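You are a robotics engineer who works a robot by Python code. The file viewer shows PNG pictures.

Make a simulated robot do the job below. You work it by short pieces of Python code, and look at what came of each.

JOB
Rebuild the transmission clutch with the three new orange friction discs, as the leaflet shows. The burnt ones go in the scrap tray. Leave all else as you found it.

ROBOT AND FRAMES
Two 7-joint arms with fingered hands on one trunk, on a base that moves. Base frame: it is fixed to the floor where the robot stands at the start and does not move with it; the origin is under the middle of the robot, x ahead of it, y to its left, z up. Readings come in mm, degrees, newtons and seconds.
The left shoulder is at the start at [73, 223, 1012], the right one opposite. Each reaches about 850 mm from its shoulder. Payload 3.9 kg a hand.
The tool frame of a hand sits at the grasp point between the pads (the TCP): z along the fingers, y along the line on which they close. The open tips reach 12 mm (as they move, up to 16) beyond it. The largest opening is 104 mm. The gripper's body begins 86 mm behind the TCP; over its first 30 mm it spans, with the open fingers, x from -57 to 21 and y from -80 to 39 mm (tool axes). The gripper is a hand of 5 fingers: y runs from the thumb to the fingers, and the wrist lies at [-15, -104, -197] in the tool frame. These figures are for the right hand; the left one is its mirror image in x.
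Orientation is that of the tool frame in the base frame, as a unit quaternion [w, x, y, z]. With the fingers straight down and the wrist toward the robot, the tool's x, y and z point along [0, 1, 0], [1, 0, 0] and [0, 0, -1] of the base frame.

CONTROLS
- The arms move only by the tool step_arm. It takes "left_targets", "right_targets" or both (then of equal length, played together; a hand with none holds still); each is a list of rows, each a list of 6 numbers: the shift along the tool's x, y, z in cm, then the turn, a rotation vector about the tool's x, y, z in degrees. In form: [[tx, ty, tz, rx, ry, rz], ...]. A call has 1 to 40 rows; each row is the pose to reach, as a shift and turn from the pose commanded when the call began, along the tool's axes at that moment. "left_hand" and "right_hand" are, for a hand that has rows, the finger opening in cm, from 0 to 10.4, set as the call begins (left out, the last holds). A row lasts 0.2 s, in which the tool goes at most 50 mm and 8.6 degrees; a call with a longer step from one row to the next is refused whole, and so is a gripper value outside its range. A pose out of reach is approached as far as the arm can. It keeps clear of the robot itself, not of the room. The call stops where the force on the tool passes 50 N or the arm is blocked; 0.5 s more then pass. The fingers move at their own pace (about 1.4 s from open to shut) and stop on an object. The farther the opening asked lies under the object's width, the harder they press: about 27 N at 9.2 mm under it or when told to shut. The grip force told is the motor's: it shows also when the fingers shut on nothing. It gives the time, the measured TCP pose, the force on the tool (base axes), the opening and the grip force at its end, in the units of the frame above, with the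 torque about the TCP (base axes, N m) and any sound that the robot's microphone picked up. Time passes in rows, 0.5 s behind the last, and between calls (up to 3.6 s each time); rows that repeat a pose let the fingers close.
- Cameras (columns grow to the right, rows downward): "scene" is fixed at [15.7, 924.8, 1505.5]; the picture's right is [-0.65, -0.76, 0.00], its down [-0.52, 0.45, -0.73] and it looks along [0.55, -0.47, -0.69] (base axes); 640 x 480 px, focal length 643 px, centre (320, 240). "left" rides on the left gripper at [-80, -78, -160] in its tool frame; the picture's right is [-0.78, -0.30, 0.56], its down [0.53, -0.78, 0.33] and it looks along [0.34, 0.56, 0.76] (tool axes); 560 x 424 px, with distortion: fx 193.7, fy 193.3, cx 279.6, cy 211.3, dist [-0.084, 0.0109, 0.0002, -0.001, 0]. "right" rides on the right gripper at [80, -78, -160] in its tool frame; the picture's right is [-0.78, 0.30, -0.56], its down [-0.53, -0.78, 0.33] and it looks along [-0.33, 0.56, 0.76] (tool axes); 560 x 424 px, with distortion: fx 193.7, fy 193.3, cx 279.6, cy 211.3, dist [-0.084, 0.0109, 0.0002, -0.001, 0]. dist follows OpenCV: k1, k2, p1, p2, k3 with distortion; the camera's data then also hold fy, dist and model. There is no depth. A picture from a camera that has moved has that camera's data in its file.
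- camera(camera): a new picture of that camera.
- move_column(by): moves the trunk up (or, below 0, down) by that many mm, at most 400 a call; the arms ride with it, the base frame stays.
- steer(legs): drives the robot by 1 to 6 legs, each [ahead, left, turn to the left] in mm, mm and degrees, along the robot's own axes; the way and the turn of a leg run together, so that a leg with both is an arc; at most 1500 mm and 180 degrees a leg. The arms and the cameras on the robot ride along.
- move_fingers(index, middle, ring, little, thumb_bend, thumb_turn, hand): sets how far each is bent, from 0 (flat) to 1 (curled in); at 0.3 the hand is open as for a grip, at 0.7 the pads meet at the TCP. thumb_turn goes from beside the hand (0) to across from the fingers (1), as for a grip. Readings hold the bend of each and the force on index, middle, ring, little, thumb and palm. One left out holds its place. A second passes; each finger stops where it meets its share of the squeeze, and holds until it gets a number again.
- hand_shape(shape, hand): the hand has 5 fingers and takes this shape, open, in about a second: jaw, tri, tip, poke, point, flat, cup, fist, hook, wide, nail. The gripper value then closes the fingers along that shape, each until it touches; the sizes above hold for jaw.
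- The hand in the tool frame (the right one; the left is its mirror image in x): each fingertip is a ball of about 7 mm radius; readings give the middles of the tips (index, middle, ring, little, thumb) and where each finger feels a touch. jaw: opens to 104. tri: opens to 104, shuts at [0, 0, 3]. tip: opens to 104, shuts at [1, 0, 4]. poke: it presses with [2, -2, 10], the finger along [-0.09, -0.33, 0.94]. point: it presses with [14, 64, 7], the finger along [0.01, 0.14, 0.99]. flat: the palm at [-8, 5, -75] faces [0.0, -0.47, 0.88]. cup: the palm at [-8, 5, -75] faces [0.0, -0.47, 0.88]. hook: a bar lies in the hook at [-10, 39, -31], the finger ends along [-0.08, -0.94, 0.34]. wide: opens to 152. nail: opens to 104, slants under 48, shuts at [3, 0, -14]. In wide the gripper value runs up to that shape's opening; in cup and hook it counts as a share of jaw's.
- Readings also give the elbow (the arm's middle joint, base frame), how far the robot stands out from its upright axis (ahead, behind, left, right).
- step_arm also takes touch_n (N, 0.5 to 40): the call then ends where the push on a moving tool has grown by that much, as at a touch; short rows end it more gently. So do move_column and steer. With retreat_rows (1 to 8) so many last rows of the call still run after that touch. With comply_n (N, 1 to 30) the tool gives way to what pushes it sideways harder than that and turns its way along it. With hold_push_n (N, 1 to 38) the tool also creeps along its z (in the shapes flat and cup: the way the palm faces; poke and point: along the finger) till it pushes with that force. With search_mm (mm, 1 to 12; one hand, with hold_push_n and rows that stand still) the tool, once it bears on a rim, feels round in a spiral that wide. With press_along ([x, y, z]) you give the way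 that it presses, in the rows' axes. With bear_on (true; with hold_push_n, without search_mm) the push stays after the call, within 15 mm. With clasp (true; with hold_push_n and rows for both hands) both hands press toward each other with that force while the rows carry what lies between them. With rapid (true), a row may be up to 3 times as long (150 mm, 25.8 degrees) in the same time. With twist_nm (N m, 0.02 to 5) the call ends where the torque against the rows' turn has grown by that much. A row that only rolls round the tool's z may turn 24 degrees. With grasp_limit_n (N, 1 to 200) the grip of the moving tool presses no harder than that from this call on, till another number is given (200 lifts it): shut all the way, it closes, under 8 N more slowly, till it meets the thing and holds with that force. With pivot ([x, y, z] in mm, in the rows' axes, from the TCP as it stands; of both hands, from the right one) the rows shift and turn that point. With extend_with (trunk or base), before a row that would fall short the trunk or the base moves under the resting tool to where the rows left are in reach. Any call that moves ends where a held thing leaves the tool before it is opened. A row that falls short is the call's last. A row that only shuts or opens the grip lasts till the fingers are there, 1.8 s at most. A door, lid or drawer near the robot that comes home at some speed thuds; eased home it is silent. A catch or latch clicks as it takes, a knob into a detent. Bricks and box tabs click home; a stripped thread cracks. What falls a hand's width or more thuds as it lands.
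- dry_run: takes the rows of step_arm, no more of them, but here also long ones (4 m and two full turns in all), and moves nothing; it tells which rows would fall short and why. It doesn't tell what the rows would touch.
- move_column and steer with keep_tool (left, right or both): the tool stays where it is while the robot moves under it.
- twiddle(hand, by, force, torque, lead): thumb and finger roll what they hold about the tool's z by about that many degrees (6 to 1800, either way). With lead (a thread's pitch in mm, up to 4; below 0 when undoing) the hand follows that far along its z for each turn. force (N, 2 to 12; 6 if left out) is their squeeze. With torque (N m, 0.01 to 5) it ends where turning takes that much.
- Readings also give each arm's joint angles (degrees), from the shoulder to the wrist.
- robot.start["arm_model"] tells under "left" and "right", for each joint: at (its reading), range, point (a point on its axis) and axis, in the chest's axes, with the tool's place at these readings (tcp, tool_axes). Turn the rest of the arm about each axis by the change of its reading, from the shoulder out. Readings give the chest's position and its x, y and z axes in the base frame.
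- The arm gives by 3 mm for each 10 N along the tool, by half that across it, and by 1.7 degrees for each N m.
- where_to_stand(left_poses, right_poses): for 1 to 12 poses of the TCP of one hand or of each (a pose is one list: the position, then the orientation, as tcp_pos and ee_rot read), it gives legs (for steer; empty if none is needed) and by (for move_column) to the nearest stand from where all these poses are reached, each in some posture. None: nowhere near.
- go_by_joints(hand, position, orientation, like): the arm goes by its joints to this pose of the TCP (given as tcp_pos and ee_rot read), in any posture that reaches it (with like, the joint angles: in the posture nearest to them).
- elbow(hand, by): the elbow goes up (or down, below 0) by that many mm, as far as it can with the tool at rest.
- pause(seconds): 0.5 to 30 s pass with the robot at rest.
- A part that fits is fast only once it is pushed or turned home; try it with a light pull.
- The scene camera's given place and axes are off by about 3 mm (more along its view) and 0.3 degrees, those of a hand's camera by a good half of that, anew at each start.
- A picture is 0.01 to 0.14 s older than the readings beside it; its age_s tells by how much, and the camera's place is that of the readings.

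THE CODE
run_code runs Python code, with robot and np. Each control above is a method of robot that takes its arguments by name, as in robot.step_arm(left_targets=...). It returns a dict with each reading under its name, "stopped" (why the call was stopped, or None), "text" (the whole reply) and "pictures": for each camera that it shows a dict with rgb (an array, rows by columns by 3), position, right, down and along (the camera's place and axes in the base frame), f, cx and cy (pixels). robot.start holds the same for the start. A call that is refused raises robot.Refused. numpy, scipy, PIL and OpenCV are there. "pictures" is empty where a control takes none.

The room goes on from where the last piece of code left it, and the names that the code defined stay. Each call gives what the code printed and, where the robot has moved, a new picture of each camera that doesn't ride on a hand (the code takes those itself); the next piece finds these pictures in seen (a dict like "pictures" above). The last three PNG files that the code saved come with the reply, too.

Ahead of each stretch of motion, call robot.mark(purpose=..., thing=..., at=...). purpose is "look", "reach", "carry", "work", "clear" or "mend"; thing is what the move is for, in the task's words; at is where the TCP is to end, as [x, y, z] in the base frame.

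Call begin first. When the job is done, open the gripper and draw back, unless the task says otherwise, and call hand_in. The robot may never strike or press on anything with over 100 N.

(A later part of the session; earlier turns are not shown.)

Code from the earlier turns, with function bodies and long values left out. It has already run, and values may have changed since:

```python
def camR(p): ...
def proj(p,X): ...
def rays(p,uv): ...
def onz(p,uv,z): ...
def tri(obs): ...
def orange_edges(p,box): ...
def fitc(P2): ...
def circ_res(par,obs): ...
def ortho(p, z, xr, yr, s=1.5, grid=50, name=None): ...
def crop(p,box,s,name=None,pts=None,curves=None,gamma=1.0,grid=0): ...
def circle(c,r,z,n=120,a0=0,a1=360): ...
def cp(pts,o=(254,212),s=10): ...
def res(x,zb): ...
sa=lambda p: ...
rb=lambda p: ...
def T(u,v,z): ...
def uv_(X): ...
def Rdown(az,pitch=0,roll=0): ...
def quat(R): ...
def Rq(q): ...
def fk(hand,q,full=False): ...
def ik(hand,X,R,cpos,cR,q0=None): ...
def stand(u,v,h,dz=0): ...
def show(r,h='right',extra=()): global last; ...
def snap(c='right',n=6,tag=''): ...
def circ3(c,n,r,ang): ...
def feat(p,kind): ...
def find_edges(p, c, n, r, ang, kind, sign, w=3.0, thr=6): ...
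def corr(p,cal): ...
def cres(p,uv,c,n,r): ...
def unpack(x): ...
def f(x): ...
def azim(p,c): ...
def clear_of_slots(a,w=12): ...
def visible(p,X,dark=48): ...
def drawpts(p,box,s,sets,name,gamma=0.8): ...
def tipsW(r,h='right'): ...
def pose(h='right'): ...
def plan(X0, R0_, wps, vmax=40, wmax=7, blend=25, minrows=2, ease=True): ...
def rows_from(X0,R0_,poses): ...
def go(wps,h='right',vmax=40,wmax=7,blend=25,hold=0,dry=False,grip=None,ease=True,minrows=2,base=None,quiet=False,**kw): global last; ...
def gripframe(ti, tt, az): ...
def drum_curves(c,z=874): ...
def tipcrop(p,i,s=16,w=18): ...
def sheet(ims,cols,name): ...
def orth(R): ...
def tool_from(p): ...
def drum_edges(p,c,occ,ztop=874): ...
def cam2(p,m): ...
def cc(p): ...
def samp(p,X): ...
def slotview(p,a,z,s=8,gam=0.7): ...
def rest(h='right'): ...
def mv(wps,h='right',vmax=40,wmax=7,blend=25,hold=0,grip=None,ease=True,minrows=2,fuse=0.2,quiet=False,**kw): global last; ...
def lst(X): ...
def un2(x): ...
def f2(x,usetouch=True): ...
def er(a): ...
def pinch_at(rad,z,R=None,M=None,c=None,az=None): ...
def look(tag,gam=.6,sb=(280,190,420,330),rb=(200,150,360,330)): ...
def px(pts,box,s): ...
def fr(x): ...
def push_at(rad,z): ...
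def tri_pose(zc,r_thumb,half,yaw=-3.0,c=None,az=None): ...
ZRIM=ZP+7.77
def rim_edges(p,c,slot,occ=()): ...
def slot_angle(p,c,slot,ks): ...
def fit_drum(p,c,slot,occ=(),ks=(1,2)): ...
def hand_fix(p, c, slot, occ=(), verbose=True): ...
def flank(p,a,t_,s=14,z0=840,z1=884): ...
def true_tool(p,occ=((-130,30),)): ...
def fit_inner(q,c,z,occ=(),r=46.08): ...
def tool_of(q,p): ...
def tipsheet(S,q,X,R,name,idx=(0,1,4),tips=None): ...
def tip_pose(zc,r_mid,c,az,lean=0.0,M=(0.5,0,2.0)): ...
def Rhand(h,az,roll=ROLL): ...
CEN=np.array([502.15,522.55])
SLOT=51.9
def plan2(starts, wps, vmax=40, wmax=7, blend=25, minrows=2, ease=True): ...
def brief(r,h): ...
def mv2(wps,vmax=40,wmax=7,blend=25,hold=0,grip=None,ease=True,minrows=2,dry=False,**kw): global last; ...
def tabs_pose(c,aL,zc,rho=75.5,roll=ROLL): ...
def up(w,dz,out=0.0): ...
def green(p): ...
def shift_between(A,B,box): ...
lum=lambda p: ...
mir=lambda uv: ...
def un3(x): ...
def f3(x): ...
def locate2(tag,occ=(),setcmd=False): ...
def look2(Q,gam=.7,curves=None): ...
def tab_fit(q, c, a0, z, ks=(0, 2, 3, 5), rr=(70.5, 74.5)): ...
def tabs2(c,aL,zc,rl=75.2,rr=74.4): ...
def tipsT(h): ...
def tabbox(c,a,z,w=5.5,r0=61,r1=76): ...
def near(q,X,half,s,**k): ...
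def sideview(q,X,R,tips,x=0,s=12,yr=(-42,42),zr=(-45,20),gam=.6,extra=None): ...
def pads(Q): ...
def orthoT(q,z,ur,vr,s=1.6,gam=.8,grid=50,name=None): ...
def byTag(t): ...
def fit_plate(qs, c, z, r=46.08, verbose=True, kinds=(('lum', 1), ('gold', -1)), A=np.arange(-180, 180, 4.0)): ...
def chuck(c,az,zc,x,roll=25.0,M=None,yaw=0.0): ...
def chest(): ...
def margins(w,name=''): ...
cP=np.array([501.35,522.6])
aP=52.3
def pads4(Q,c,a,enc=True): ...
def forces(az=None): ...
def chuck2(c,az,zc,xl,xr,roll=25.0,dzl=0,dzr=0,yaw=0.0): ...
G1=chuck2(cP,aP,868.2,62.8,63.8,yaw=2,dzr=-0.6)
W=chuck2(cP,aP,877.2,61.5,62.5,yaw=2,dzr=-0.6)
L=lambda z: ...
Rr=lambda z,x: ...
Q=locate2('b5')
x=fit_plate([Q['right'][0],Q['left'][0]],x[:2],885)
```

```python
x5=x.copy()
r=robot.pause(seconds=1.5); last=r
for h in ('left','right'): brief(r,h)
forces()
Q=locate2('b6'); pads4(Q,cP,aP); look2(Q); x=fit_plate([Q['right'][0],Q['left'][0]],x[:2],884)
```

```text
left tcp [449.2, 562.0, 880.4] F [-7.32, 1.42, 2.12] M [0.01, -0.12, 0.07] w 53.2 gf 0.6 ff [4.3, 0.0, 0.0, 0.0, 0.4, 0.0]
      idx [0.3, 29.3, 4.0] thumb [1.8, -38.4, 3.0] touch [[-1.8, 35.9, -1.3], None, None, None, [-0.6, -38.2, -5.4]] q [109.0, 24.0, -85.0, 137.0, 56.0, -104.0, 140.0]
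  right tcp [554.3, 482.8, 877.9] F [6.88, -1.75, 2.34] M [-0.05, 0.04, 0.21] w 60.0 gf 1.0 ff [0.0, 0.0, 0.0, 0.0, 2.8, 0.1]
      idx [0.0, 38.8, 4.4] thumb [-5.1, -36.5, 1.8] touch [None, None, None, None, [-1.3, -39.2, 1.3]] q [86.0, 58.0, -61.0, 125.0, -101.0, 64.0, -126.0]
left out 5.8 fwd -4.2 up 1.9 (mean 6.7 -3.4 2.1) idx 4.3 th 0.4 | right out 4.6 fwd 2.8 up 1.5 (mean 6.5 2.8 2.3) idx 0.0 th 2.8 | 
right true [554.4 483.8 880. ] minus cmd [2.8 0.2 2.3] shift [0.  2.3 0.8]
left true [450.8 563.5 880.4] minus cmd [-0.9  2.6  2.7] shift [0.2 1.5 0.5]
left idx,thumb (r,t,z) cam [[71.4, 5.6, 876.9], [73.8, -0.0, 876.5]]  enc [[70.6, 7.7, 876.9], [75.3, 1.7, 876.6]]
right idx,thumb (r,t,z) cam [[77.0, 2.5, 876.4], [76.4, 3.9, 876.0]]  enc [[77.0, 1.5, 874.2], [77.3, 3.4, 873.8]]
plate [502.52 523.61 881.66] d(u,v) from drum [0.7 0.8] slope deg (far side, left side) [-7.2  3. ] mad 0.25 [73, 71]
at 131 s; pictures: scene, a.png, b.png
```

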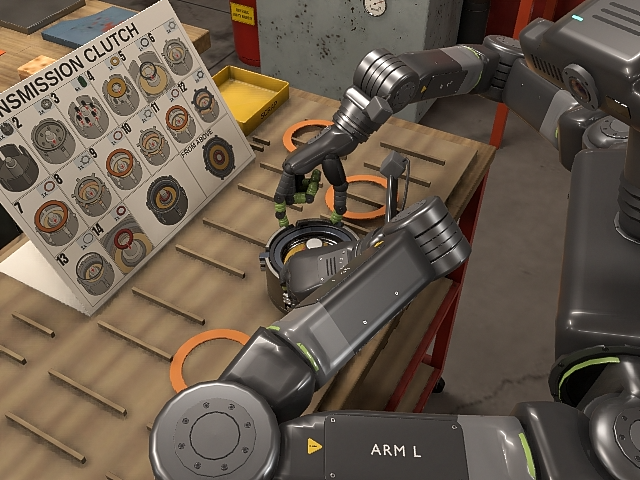

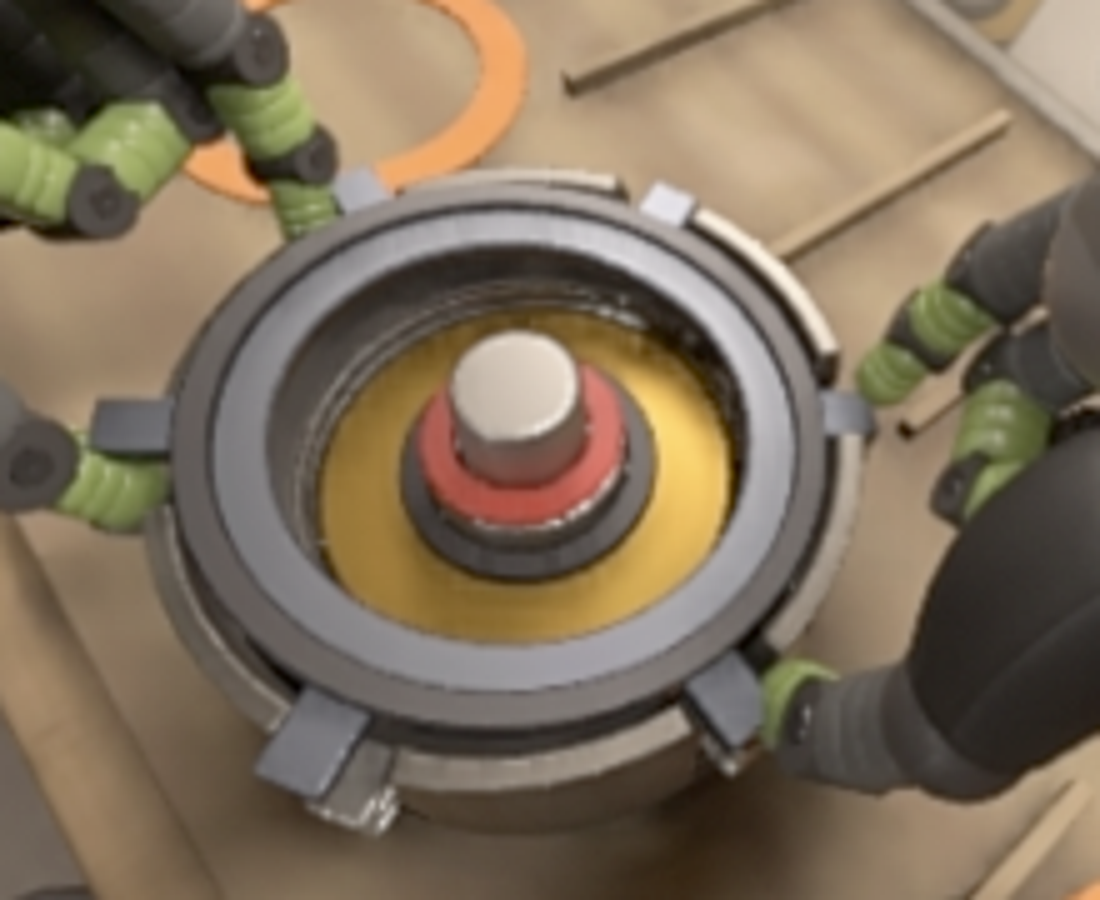

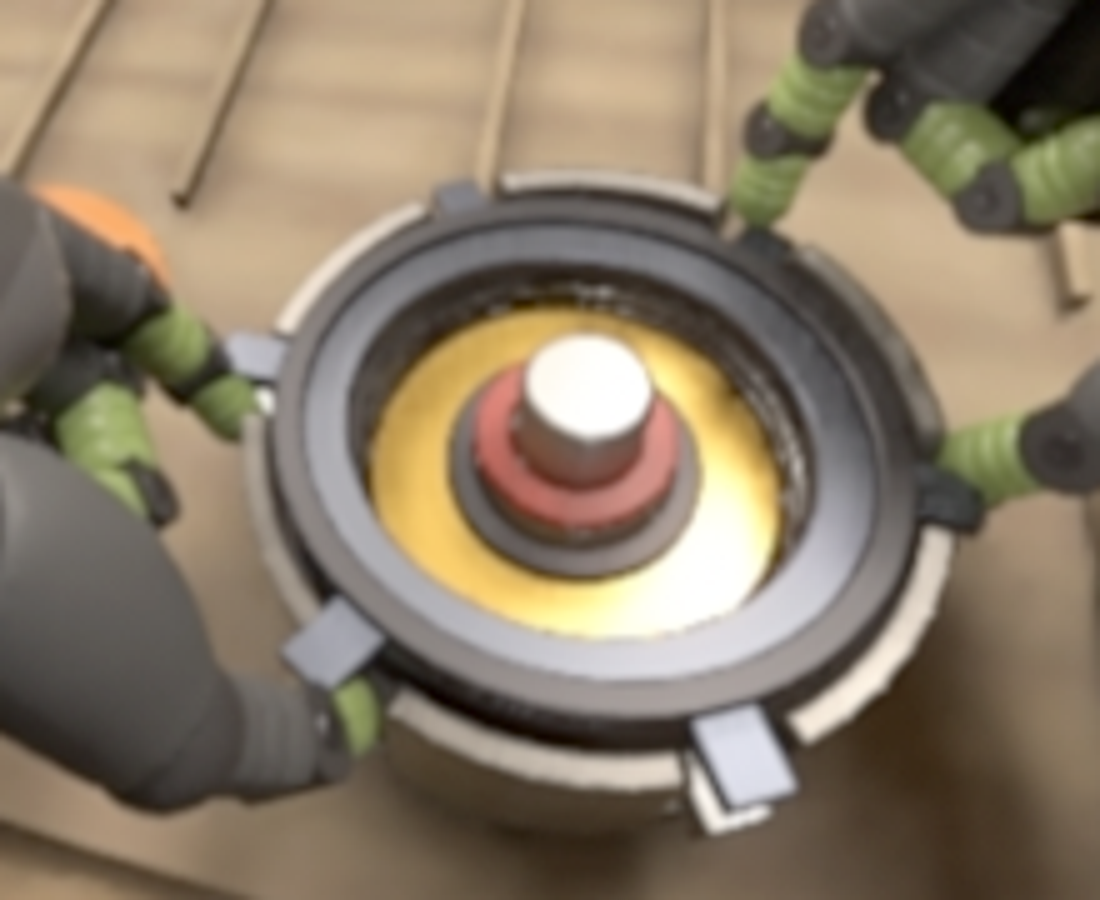

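```python
robot.mark(purpose='mend',thing='pressure plate',at=chuck(cP,aP,872,82)['right'][0].tolist())
r=mv2([chuck(cP,aP,873,68,yaw=2),chuck(cP,aP,871,82,yaw=1)],vmax=5,blend=2,minrows=3)
forces()
Q=locate2('b7'); pads4(Q,cP,aP); look2(Q); x=fit_plate([Q['right'][0],Q['left'][0]],cP,874.5)
print([tab_fit(Q[h][0],x[:2],aP,874.3,ks=range(6)) for h in Q])
```

```text
rows 7 stopped: None clock 132.8 heard None []
  left tcp [434.1, 575.1, 874.3] F [0.8, -0.7, -0.2] M [0.02, 0.06, -0.01] w 63.2 gf 0.2 ff [0.1, 0.0, 0.0, 0.0, 0.0, 0.0]
      idx [0.0, 39.3, 4.3] thumb [-0.3, -39.4, 2.7] touch None q [108.0, 28.0, -85.0, 140.0, 56.0, -102.0, 139.0]
      err [-1.4  1.6  0.6] [ 0.  -0.1 -0.1]
  right tcp [567.9, 473.3, 872.6] F [0.0, -0.1, -0.1] M [0.02, -0.03, -0.07] w 65.8 gf 0.1 ff [0.0, 0.1, 0.0, 0.0, 0.0, 0.0]
      idx [0.0, 38.8, 4.4] thumb [-0.3, -39.6, 2.8] touch None q [85.0, 61.0, -61.0, 123.0, -98.0, 63.0, -132.0]
      err [ 0.7  1.6 -1.1] [ 0.  -0.2 -0.3]
left out -1.1 fwd -0.1 up -0.2 (mean -1.1 -0.1 -0.2) idx 0.1 th 0.0 | right out 0.1 fwd -0.1 up -0.1 (mean 0.1 -0.1 -0.1) idx 0.0 th 0.0 | 
right true [567.  473.8 874.6] minus cmd [-0.2  2.2  0.9] shift [0.4 2.1 1.2]
left true [436.5 574.9 873.2] minus cmd [ 1.   1.4 -0.5] shift [ 0.2 -0.2 -0.6]
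left idx,thumb (r,t,z) cam [[91.7, 5.5, 869.4], [89.2, -8.0, 870.8]]  enc [[92.7, 7.6, 870.4], [91.6, -7.9, 871.9]]
right idx,thumb (r,t,z) cam [[90.2, -5.4, 870.8], [88.2, 7.1, 871.7]]  enc [[91.1, -5.8, 868.7], [89.1, 7.7, 869.9]]
plate [502.18 522.51 874.22] d(u,v) from drum [ 0.  -0.1] slope deg (far side, left side) [ 0.5 -0.5] mad 0.18 [71, 72]
[{0: -3.8, 1: -5.1, 2: -3.8, 3: -4.0, 4: -3.7, 5: -5.1}, {0: -3.9, 1: -4.6, 2: -5.5, 3: -5.3, 4: -3.9, 5: -4.0}]
at 133 s; pictures: scene, a.png, b.png
```

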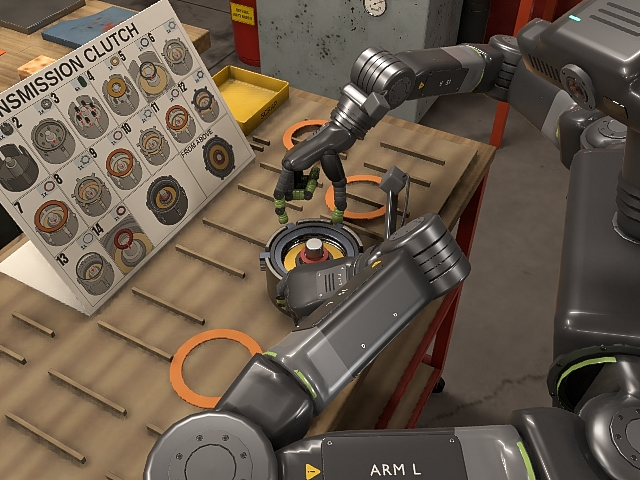

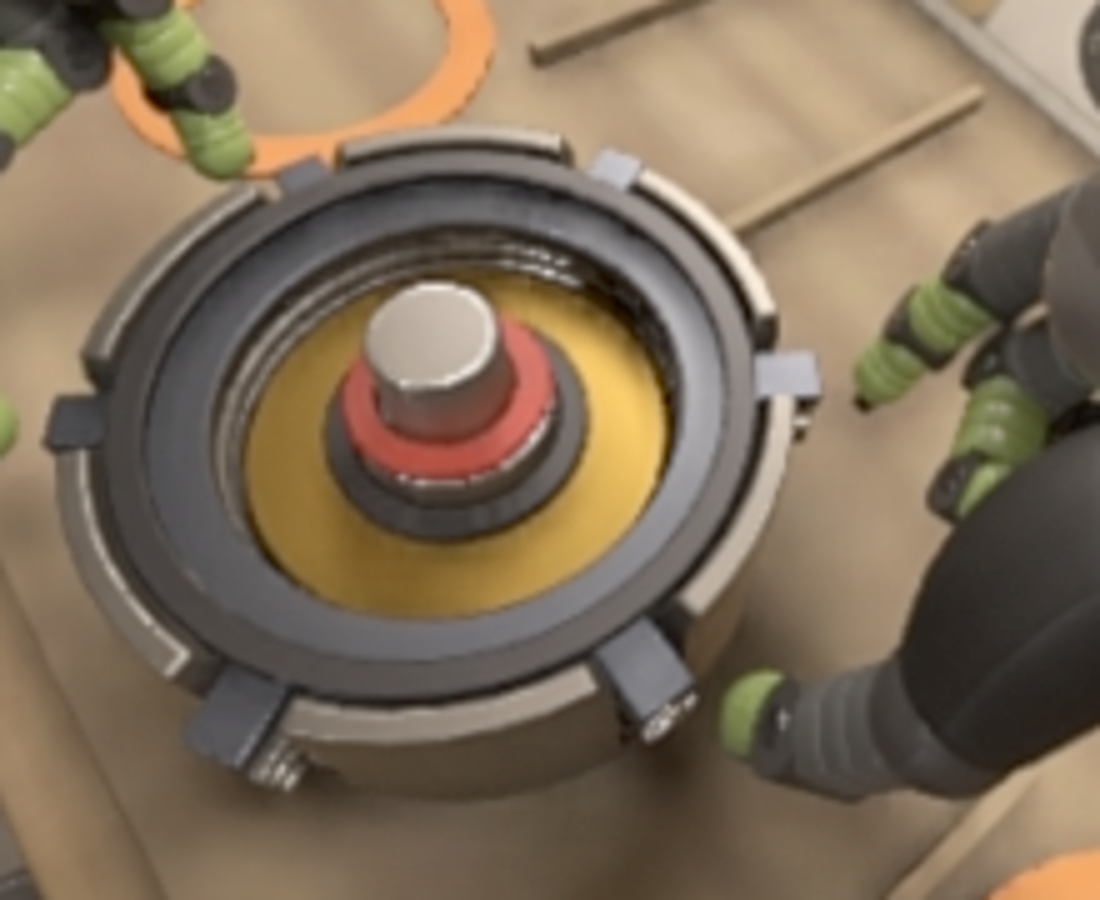

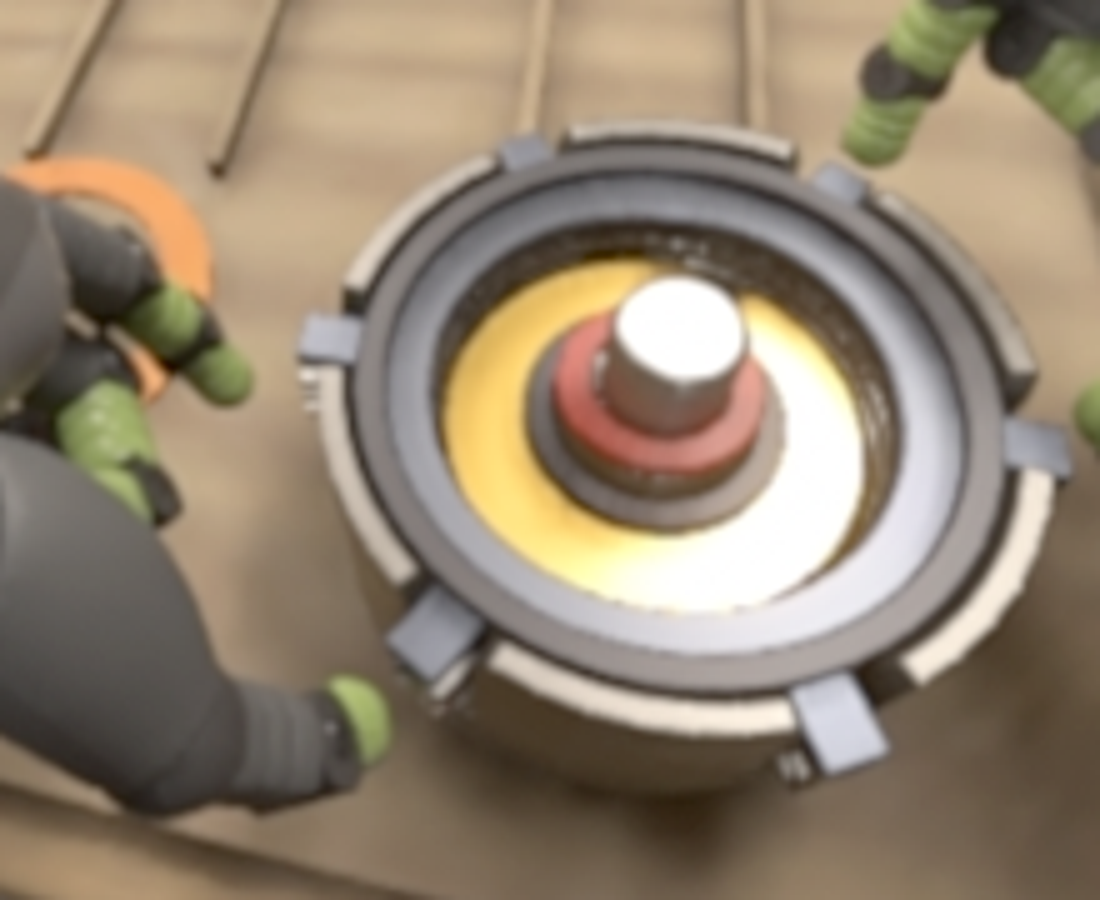

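```python
for h in ('right','left'):
    fit_drum(cc(Q[h][3]),CEN,SLOT,ks=range(6))
    print(slot_angle(Q[h][0],CEN,SLOT,range(6)))
S=snap('scene',6,'Sb7'); crop(cc(S),(250,190,390,320),8,'c.png',gamma=.6,curves=[(circle(CEN,68.55,ZRIM),'cyan'),(circle(CEN,64.16,ZRIM),'cyan')])
ims=[slotview(Q[h][0],SLOT+60*k,ZRIM) for h in ('right','left') for k in range(6)]
sheet(ims,6,'a.png')
```

```text
Rb7 centre [501.57 519.98] n 30 72 mad 0.34 slot edges [(-11.8, 6.8), (-6.8, 5.6), (-11.0, 7.1), (-10.5, 6.5), (-10.9, 6.7), (-11.0, 6.5)] -> 50.0
[(np.float64(-11.5), np.float64(7.0)), (np.float64(-6.5), np.float64(6.8)), (np.float64(-10.9), np.float64(6.8)), (np.float64(-10.8), np.float64(6.3)), (np.float64(-11.1), np.float64(6.6)), (np.float64(-10.9), np.float64(6.7))]
Lb7 centre [502.27 522.81] n 32 72 mad 0.23 slot edges [(-10.6, 6.9), (-11.3, 6.7), (-11.3, 6.2), (-11.4, 7.3), (-11.0, 7.3), (-11.5, 7.2)] -> 49.78
[(np.float64(-10.6), np.float64(7.0)), (np.float64(-11.2), np.float64(6.7)), (np.float64(-11.2), np.float64(6.3)), (np.float64(-11.4), np.float64(7.3)), (np.float64(-11.1), np.float64(7.3)), (np.float64(-11.5), np.float64(7.2))]
at 133 s; pictures: c.png, a.png
```

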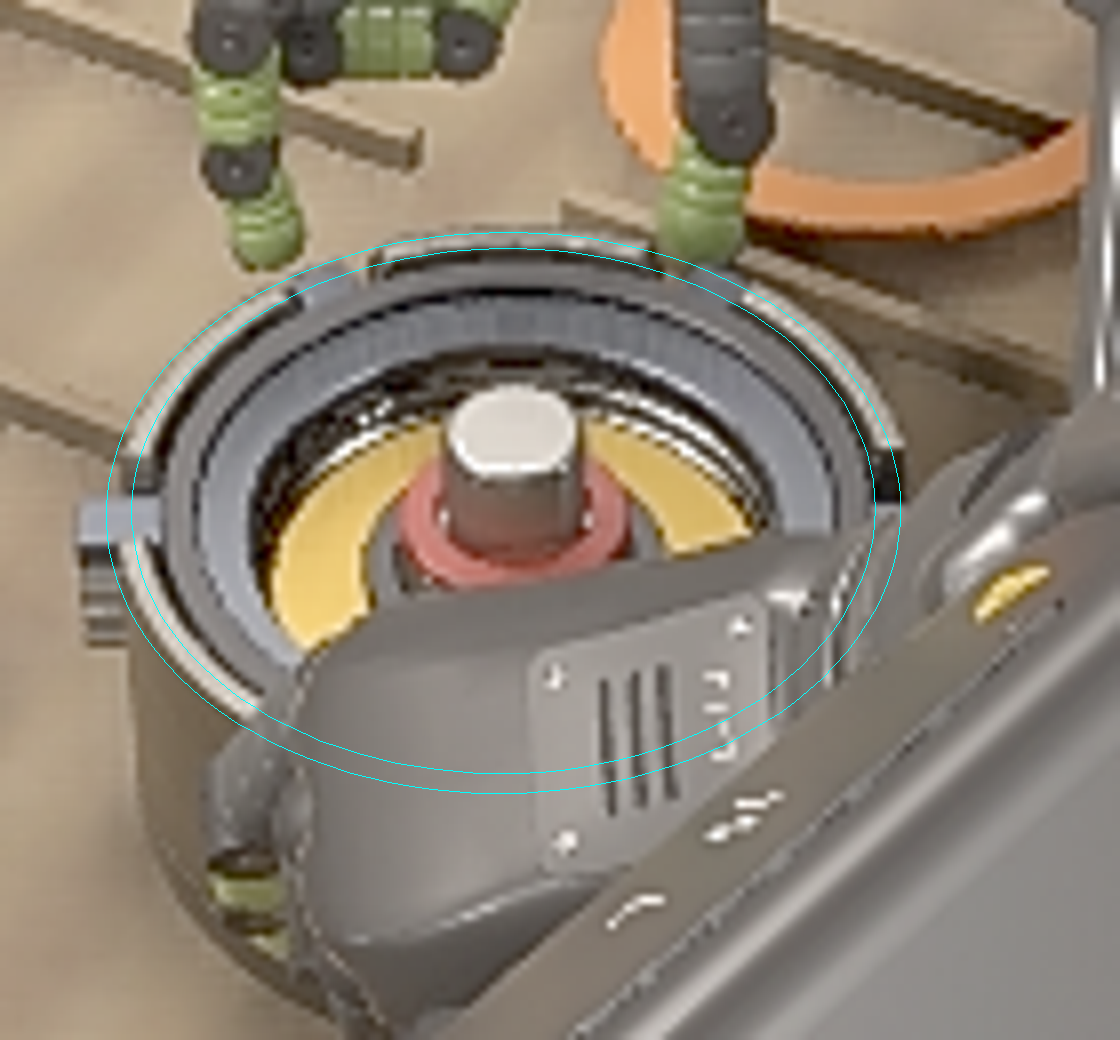

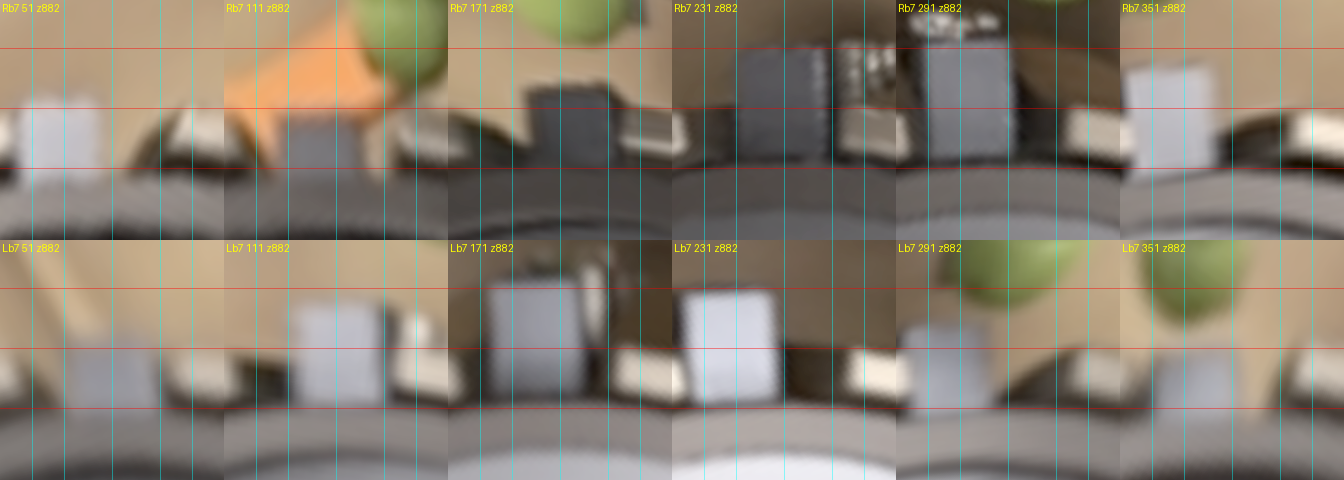

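```python
c,_=fit_drum(cc(S),CEN,49.8,occ=((60,180),(-180,-120)),ks=(0,5))
print(c)
NM={'right':np.array([3.3,0,-14.5]),'left':np.array([-3.3,0,-14.5])}
def nail2(c,aL,zc,rl,rr=None,roll=18.0,dzl=0,dzr=0,yaw=0):
    rr=rl if rr is None else rr; out={}
    for h,sg,rho,dz in (('left',1,rl,dzl),('right',-1,rr,dzr)):
        R=Rhand(h,aL-90+yaw,roll); out[h]=(np.r_[c[:2],0]+sg*rho*er(aL)+[0,0,zc+dz]-R@NM[h],R)
    return out
cpos,cR=chest()
for z in (905,873.5,867,860.5,854):
    for rho in (72,84):
        margins(nail2(CEN,108.9,z,rho),'z%d r%d'%(z,rho))
mv2([chuck(CEN,40,900,85,22),nail2(CEN,108.9,915,82),nail2(CEN,108.9,873.5,80),nail2(CEN,108.9,854,80)],dry=True)
```

```text
Traceback (most recent call last):
  File "code50", line 19, in fit_drum
    s=least_squares(lambda x:np.r_[cres(p,o,np.r_[x,ZRIM],[0,0,1],68.55),cres(p,i,np.r_[x,ZRIM],[0,0,1],64.16)],c,loss='cauchy',f_scale=.4); c=s.x
  File "code50", line 19, in <lambda>
    s=least_squares(lambda x:np.r_[cres(p,o,np.r_[x,ZRIM],[0,0,1],68.55),cres(p,i,np.r_[x,ZRIM],[0,0,1],64.16)],c,loss='cauchy',f_scale=.4); c=s.x
                                   ~~~~^^^^^^^^^^^^^^^^^^^^^^^^^^^^^^^^^
  File "code15", line 38, in cres
    n=np.array(n,float); n/=np.linalg.norm(n); v=rays(p,uv); t=((c-p['position'])@n)/(v@n); X=p['position']+v*t[:,None]
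                                                 ~~~~^^^^^^
  File "code3", line 18, in rays
    n=cv2.undistortPointsIter(uv.reshape(-1,1,2),K,d,None,None,(cv2.TERM_CRITERIA_COUNT|cv2.TERM_CRITERIA_EPS,100,1e-9)).reshape(-1,2)
      ~~~~~~~~~~~~~~~~~~~~~~~^^^^^^^^^^^^^^^^^^^^^^^^^^^^^^^^^^^^^^^^^^^^^^^^^^^^^^^^^^^^^^^^^^^^^^^^^^^^^^^^^^^^^^^^^^^
cv2.error: OpenCV(4.12.0) /io/opencv/modules/calib3d/src/undistort.dispatch.cpp:347: error: (-215:Assertion failed) CV_IS_MAT(_src) && CV_IS_MAT(_dst) && (_src->rows == 1 || _src->cols == 1) && (_dst->rows == 1 || _dst->cols == 1) && _src->cols + _src->rows - 1 == _dst->rows + _dst->cols - 1 && (CV_MAT_TYPE(_src->type) == CV_32FC2 || CV_MAT_TYPE(_src->type) == CV_64FC2) && (CV_MAT_TYPE(_dst->type) == CV_32FC2 || CV_MAT_TYPE(_dst->type) == CV_64FC2) in function 'cvUndistortPointsInternal'
at 133 s; pictures: none, as the robot has not moved
```

```python
_cres=cres
def cres(p,uv,c,n,r):
    return np.zeros(0) if len(uv)==0 else _cres(p,uv,c,n,r)
c,_=fit_drum(cc(S),CEN,49.8,occ=((60,180),(-180,-120)),ks=(0,5))
# compare with an earlier scene picture, same arc
S31=byTag('S31'); fit_drum(cc(S31),CEN,51.9,occ=((60,180),(-180,-120)),ks=(0,5))
NM={'right':np.array([3.3,0,-14.5]),'left':np.array([-3.3,0,-14.5])}
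def nail2(c,aL,zc,rl,rr=None,roll=18.0,dzl=0,dzr=0,yaw=0):
    rr=rl if rr is None else rr; out={}
    for h,sg,rho,dz in (('left',1,rl,dzl),('right',-1,rr,dzr)):
        R=Rhand(h,aL-90+yaw,roll); out[h]=(np.r_[c[:2],0]+sg*rho*er(aL)+[0,0,zc+dz]-R@NM[h],R)
    return out
cpos,cR=chest()
for z in (905,873.5,867,860.5,854):
    for rho in (72,84):
        margins(nail2(CEN,108.9,z,rho),'z%d r%d'%(z,rho))
mv2([chuck(CEN,40,900,85,22),nail2(CEN,108.9,915,82),nail2(CEN,108.9,873.5,80),nail2(CEN,108.9,854,80)],dry=True)
```

```text
Sb7 centre [501.73 520.83] n 0 36 mad 0.18 slot edges [(-8.8, 9.9), (-9.5, 8.9)] -> 49.92
S31 centre [502.35 522.65] n 0 36 mad 0.14 slot edges [(-9.6, 9.0), (-9.3, 9.3)] -> 51.75
z905 r72 l q[106, 38, -80, 127, 65, -75, 86] err 0.0 margin 17(j4) | r q[94, 50, -64, 141, -118, 97, -80] err 0.0 margin 3(j4)
z905 r84 l q[106, 40, -80, 127, 66, -74, 85] err 0.0 margin 17(j4) | r q[93, 53, -63, 142, -118, 95, -81] err 0.0 margin 2(j4)
z873 r72 l q[105, 39, -85, 128, 60, -71, 89] err 0.0 margin 16(j4) | r q[87, 51, -65, 142, -125, 95, -80] err 0.0 margin 2(j4)
z873 r84 l q[105, 41, -85, 128, 61, -70, 87] err 0.0 margin 16(j4) | r q[87, 54, -64, 143, -125, 94, -82] err 0.0 margin 1(j4)
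z867 r72 l q[105, 39, -86, 128, 59, -71, 89] err 0.0 margin 16(j4) | r q[86, 51, -65, 142, -127, 95, -80] err 0.0 margin 2(j4)
z867 r84 l q[104, 41, -86, 128, 60, -70, 87] err 0.0 margin 16(j4) | r q[85, 54, -64, 143, -126, 93, -82] err 0.0 margin 1(j4)
z860 r72 l q[104, 39, -87, 128, 58, -70, 90] err 0.0 margin 16(j4) | r q[85, 51, -65, 143, -128, 94, -81] err 0.0 margin 1(j4)
z860 r84 l q[104, 41, -87, 128, 59, -69, 88] err 0.0 margin 16(j4) | r q[84, 54, -64, 143, -128, 93, -82] err 0.0 margin 1(j4)
z854 r72 l q[104, 39, -88, 128, 57, -69, 90] err 0.0 margin 16(j4) | r q[83, 51, -65, 143, -130, 94, -81] err 0.0 margin 1(j4)
z854 r84 l q[104, 41, -88, 128, 58, -68, 88] err 0.0 margin 16(j4) | r q[83, 54, -64, 144, -129, 92, -82] err 0.0 margin 0(j4)
every row is in reach
left fingertips at the last pose, as now bent (base frame): [[512.0, 610.0, 835.0], [464.0, 619.0, 881.0], [455.0, 635.0, 884.0], [450.0, 647.0, 887.0], [438.0, 585.0, 836.0]]
right fingertips at the last pose, as now bent (base frame): [[564.0, 462.0, 835.0], [531.0, 426.0, 881.0], [534.0, 408.0, 883.0], [537.0, 396.0, 885.0], [489.0, 437.0, 836.0]]
at 133 s; pictures: scene
```

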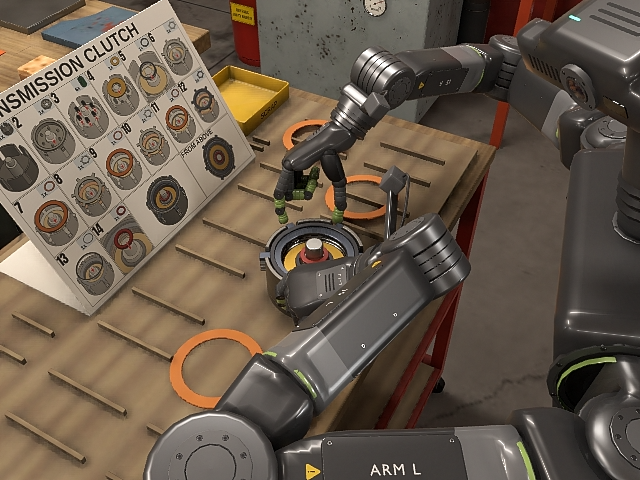

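```python
cP=np.array([502.18,522.51])+(np.array([501.55,520.75])-CEN); CEN=np.array([501.55,520.75]); SLOT=49.85; aP=48.9; C3=np.r_[CEN,0]
A=nail2(cP,aP+60,875,86,yaw=1)
robot.mark(purpose='reach',thing='pressure plate',at=A['right'][0].tolist())
r=mv2([chuck(cP,36,866,85,21.5),A],vmax=25,wmax=7,blend=10,grip=10.4,grasp_limit_n=10)
for h in ('right','left'):
    last=robot.hand_shape(shape='nail',hand=h)
A=nail2(cP,aP+60,873.6,78,yaw=1)
r=mv2([A],vmax=4,minrows=5,grip=2.0)
def pads2(Q,c,aL):
    for h,a in (('left',aL),('right',aL-180)):
        t=np.array(last[h+'_fingertips'])[[0,4]]; o=[]
        for W in ((Q[h][1]+t@Q[h][2].T,) if Q else ())+(pose(h)[0]+t@pose(h)[1].T,):
            o.append(np.c_[(W-np.r_[c[:2],0])@er(a),(W-np.r_[c[:2],0])@er(aL-90),W[:,2]].round(1).tolist())
        print(h,'idx,thumb (r,t,z) cam',o[0],' enc',o[-1])
Q=locate2('c1'); pads2(Q,cP,aP+60); look2(Q); x=fit_plate([Q['right'][0],Q['left'][0]],cP,874.5)
print([tab_fit(Q[h][0],x[:2],aP,874.3,ks=range(6)) for h in Q])
```

```text
rows 7 stopped: None clock 134.9 heard None []
  left tcp [472.4, 603.0, 860.1] F [-0.8, 0.4, 0.1] M [-0.01, 0.03, 0.03] w 90.5 gf 0.2 ff [0.0, 0.1, 0.0, 0.0, 0.0, 0.0]
      idx [-0.3, 57.3, 2.3] thumb [0.1, -60.4, 1.1] touch None q [106.0, 41.0, -86.0, 129.0, 61.0, -71.0, 89.0]
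      err [-1.8  2.2 -0.1] [ 0.1 -0.1 -0.1]
  right tcp [530.0, 442.1, 859.5] F [-0.5, 0.3, -0.3] M [-0.01, -0.03, -0.03] w 98.0 gf 0.0 ff [0.0, 0.0, 0.0, 0.0, 0.1, 0.0]
      idx [-0.2, 57.7, 3.5] thumb [-0.2, -60.5, 2.9] touch None q [89.0, 56.0, -66.0, 144.0, -124.0, 90.0, -82.0]
      err [ 1.   1.5 -0.7] [ 0.2 -0.3 -0.3]
rows 5 stopped: None clock 140.1 heard None []
  left tcp [475.2, 594.8, 859.1] F [0.2, -0.6, 0.1] M [0.03, 0.05, 0.01] w 19.8 gf 0.1 ff [0.1, 0.1, 0.1, 0.1, 0.0, 0.0]
      idx [-3.5, 17.1, -14.4] thumb [-2.0, -18.3, -15.3] touch None q [106.0, 39.0, -87.0, 128.0, 60.0, -71.0, 90.0]
      err [-1.6  1.6  0.3] [ 0.1 -0.1 -0.1]
  right tcp [525.6, 448.7, 858.9] F [-1.1, 0.9, 0.0] M [0.02, 0.02, -0.02] w 20.1 gf 0.0 ff [0.0, 0.0, 0.1, 0.0, 0.0, 0.0]
      idx [2.9, 16.2, -13.9] thumb [1.8, -17.3, -14.9] touch None q [89.0, 54.0, -67.0, 143.0, -125.0, 91.0, -81.0]
      err [-0.8  0.5  0.1] [ 0.2 -0.3 -0.2]
right true [525.8 448.7 859.1] minus cmd [-0.6  0.5  0.3] shift [-0.4  1.3  0.6]
left true [476.6 594.  858.7] minus cmd [-0.2  0.7 -0.1] shift [-1.5 -0.2 -0.1]
left idx,thumb (r,t,z) cam [[78.8, 17.2, 873.4], [79.9, -18.2, 873.8]]  enc [[80.0, 16.1, 873.9], [81.2, -19.3, 874.2]]
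right idx,thumb (r,t,z) cam [[77.3, 15.7, 873.3], [79.1, -17.8, 873.7]]  enc [[77.2, 15.5, 873.1], [79.1, -17.9, 873.5]]
plate [501.33 521.07 874.74] d(u,v) from drum [-0.1  0.4] slope deg (far side, left side) [ 0.5 -0.4] mad 0.24 [72, 69]
[{0: -0.3, 1: -2.8, 2: 0.4, 3: -0.4, 4: -0.5, 5: -0.0}, {0: -0.3, 1: -0.2, 2: 1.7, 3: 2.0, 4: -1.6, 5: -0.3}]
at 140 s; pictures: scene, a.png, b.png
```

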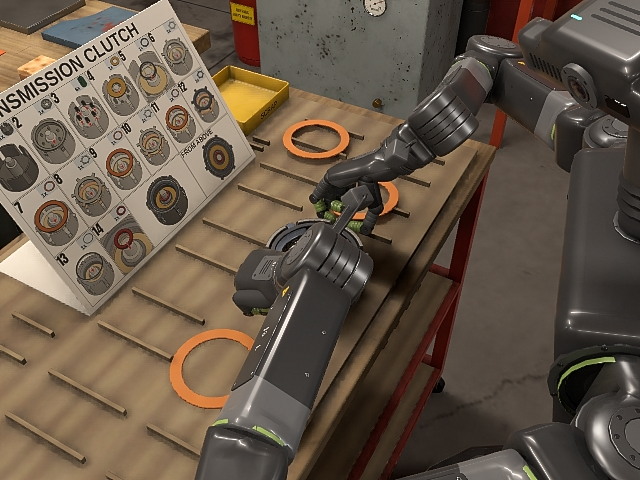

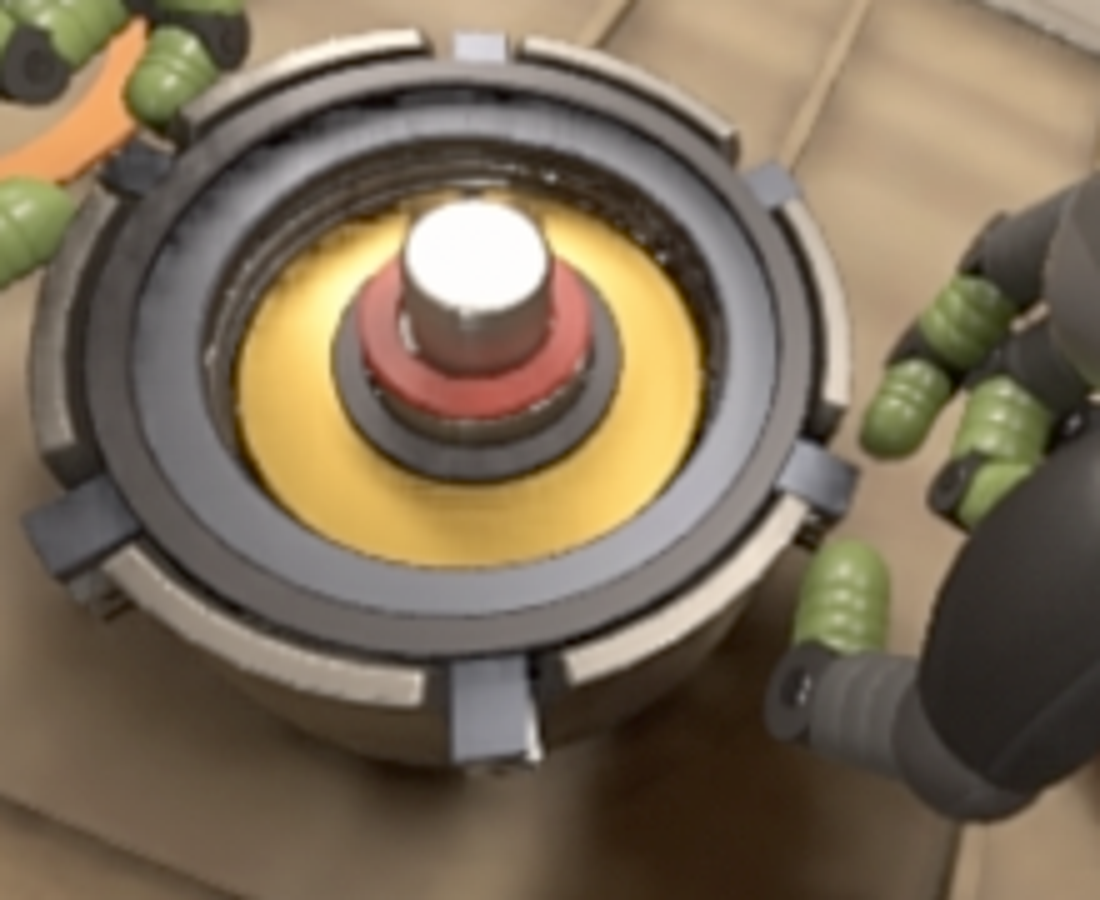

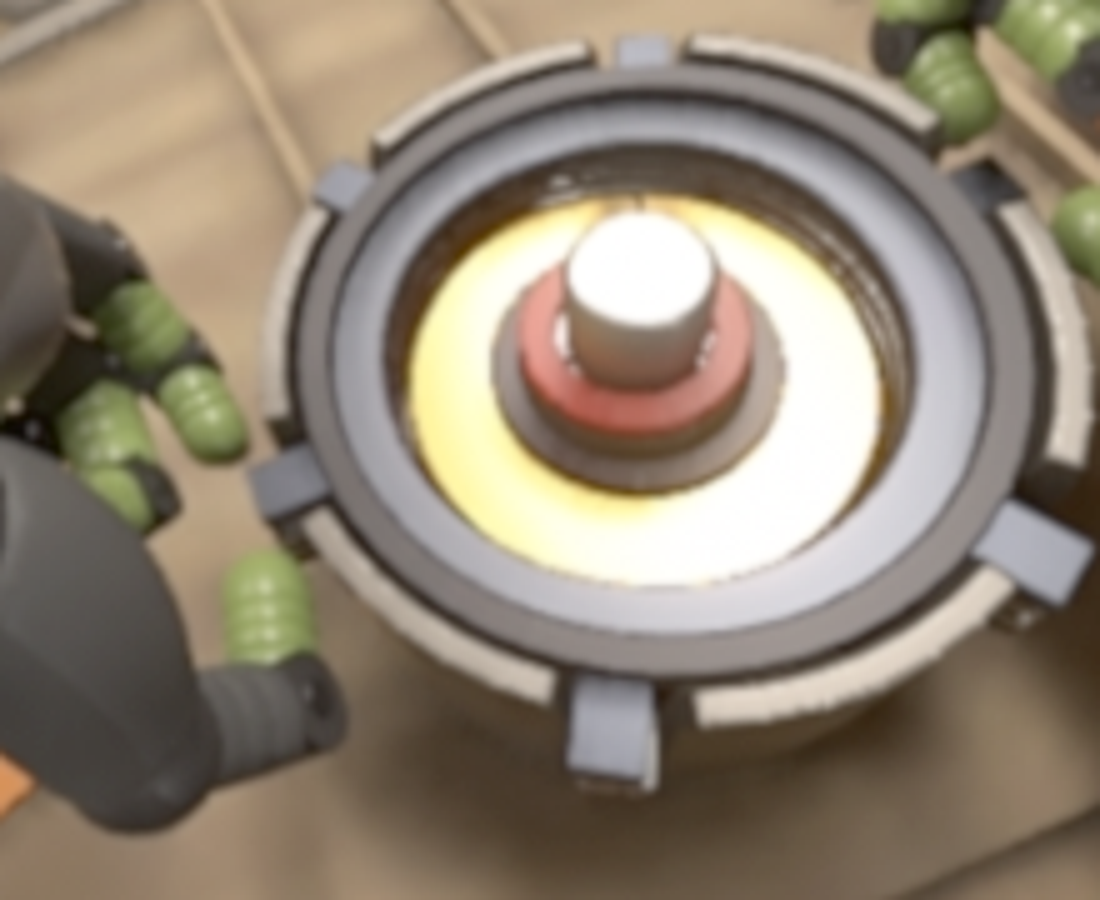

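```python
a=sideview(Q['left'][0],Q['right'][1],Q['right'][2],np.array(last['right_fingertips'])[[0,4]],x=2.5,yr=(-55,55),zr=(-55,10),s=10); a.save('a.png')
b=sideview(Q['right'][0],Q['left'][1],Q['left'][2],np.array(last['left_fingertips'])[[0,4]],x=-2.5,yr=(-55,55),zr=(-55,10),s=10); b.save('b.png')
print(last['right_fingertips'],last['right_bend'])
```

```text
view dir in tool [ 0.76 -0.33 -0.56]
view dir in tool [-0.75 -0.36 -0.55]
[[2.9, 16.2, -13.9], [-9.2, -4.5, -47.0], [-24.2, -6.8, -55.3], [-36.2, -7.7, -62.2], [1.8, -17.3, -14.9]] [0.72, 0.93, 0.95, 0.96, 0.5, 1.0]
at 140 s; pictures: a.png, b.png
```

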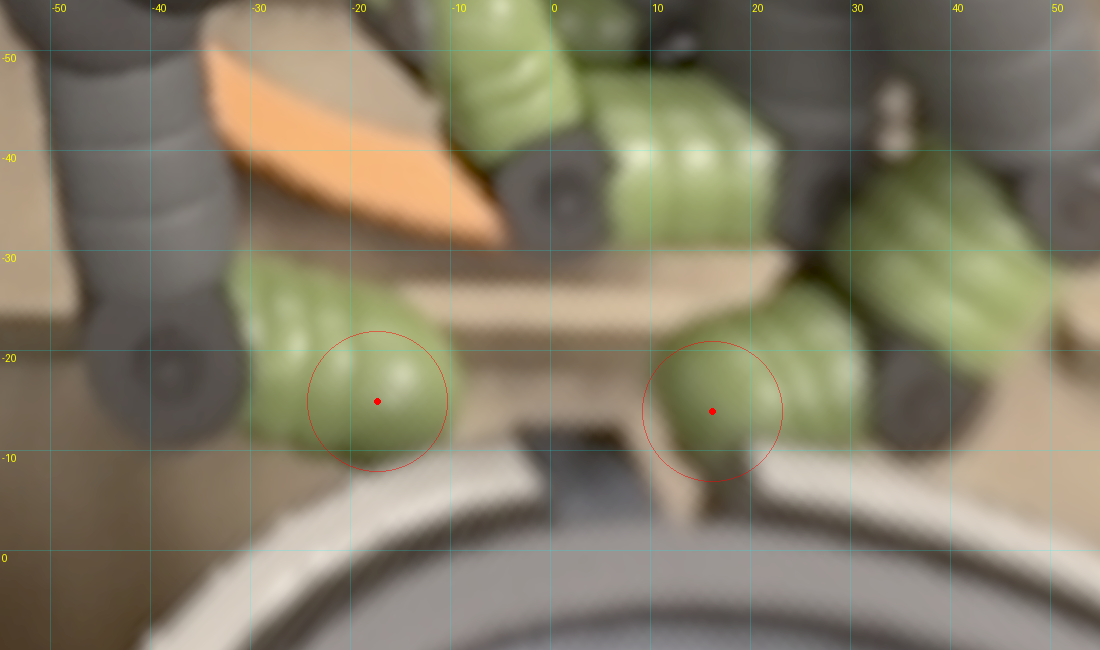

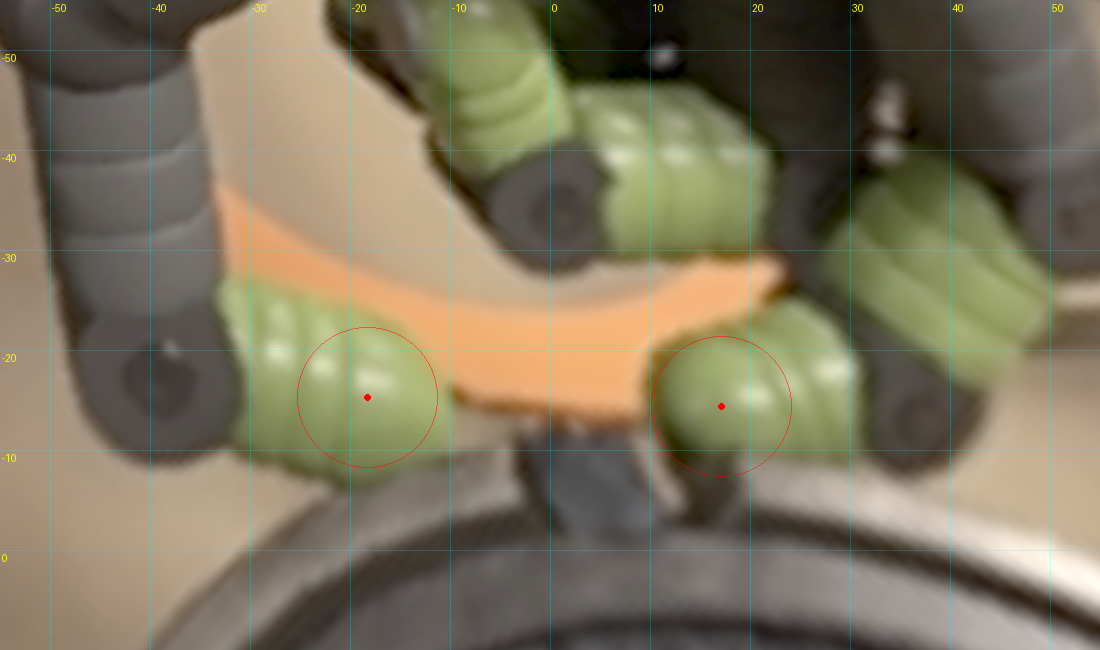

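```python
cP=x[:2].copy(); aP=49.0
G=nail2(cP,aP+60,873.5,71.6,72.6,yaw=1)
robot.mark(purpose='reach',thing='pressure plate',at=G['right'][0].tolist())
r=mv2([G],vmax=5,minrows=2)
forces()
r=mv2([G],hold=1,minrows=1,ease=False,grip=0.3,grasp_limit_n=8)
forces()
Q=locate2('c2'); pads2(Q,cP,aP+60); look2(Q); x=fit_plate([Q['right'][0],Q['left'][0]],cP,874.5)
```

```text
rows 2 stopped: None clock 140.8 heard None []
  left tcp [477.3, 590.2, 859.1] F [-2.4, 1.5, 0.1] M [-0.03, 0.01, -0.02] w 19.8 gf 0.1 ff [0.0, 0.0, 0.0, 0.1, 2.9, 0.0]
      idx [-3.5, 17.1, -14.4] thumb [-0.3, -18.0, -15.3] touch [None, None, None, None, [-7.0, -13.2, -8.9]] q [106.0, 38.0, -86.0, 128.0, 60.0, -72.0, 91.0]
      err [-1.2  2.7  0.4] [ 0.1 -0.1 -0.2]
  right tcp [524.9, 454.0, 858.9] F [0.7, -2.2, -1.2] M [0.06, 0.02, -0.03] w 20.2 gf 0.1 ff [0.8, 0.0, 0.0, 0.0, 1.7, 0.1]
      idx [2.9, 16.2, -13.9] thumb [1.8, -17.3, -14.9] touch [[6.7, 13.9, -7.8], None, None, None, [6.7, -12.7, -8.3]] q [89.0, 53.0, -67.0, 143.0, -125.0, 92.0, -80.0]
      err [0.4 0.3 0.2] [ 0.  -0.3 -0.4]
left out 2.2 fwd -1.8 up 0.1 (mean 2.2 -1.8 0.1) idx 0.0 th 2.9 | right out 2.3 fwd -0.1 up -1.2 (mean 2.3 -0.1 -1.2) idx 0.8 th 1.7 | 
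rows 2 stopped: None clock 141.9 heard None []
  left tcp [477.4, 591.5, 858.7] F [-0.61, 4.48, 0.35] M [-0.06, 0.01, 0.05] w 8.5 gf 7.5 ff [8.5, 0.0, 0.1, 0.1, 3.1, 0.0]
      idx [-3.8, 9.2, -14.1] thumb [-1.7, -11.9, -15.0] touch [[-5.8, 5.9, -9.0], None, None, None, [-3.2, -6.8, -10.2]] q [106.0, 38.0, -86.0, 128.0, 60.0, -72.0, 91.0]
      err [-1.1  4.   0. ] [0.2 0.  0.1]
  right tcp [525.3, 453.2, 856.5] F [2.2, -4.12, 0.03] M [0.09, 0.07, -0.03] w 8.4 gf 8.0 ff [8.1, 0.1, 0.0, 0.0, 3.0, 0.0]
      idx [3.6, 9.2, -14.7] thumb [2.1, -11.1, -17.6] touch [[6.5, 7.5, -10.7], None, None, None, [3.4, -5.7, -10.0]] q [89.0, 53.0, -67.0, 143.0, -125.0, 92.0, -80.0]
      err [ 0.8 -0.5 -2.2] [ 0.1 -0.2 -0.6]
left out 6.3 fwd 1.2 up -0.3 (mean 4.4 0.9 0.3) idx 8.5 th 3.1 | right out 6.1 fwd 1.6 up 0.4 (mean 4.6 0.7 0.0) idx 8.1 th 3.0 | 
right true [525.4 452.9 858.3] minus cmd [ 0.9 -0.8 -0.4] shift [-0.5  1.8  0.1]
left true [479.4 590.7 858.7] minus cmd [0.9 3.2 0. ] shift [ 0.1 -1.5 -0.9]
left idx,thumb (r,t,z) cam [[73.9, 11.1, 873.3], [75.7, -10.1, 873.5]]  enc [[75.2, 9.5, 873.3], [77.1, -11.7, 873.5]]
right idx,thumb (r,t,z) cam [[73.3, 9.7, 873.5], [75.8, -10.6, 875.7]]  enc [[73.0, 9.7, 871.6], [75.5, -10.6, 873.8]]
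plate [501.52 521.05 875.04] d(u,v) from drum [0.1 0.3] slope deg (far side, left side) [ 0.2 -0.3] mad 0.25 [72, 71]
at 142 s; pictures: scene, a.png, b.png
```

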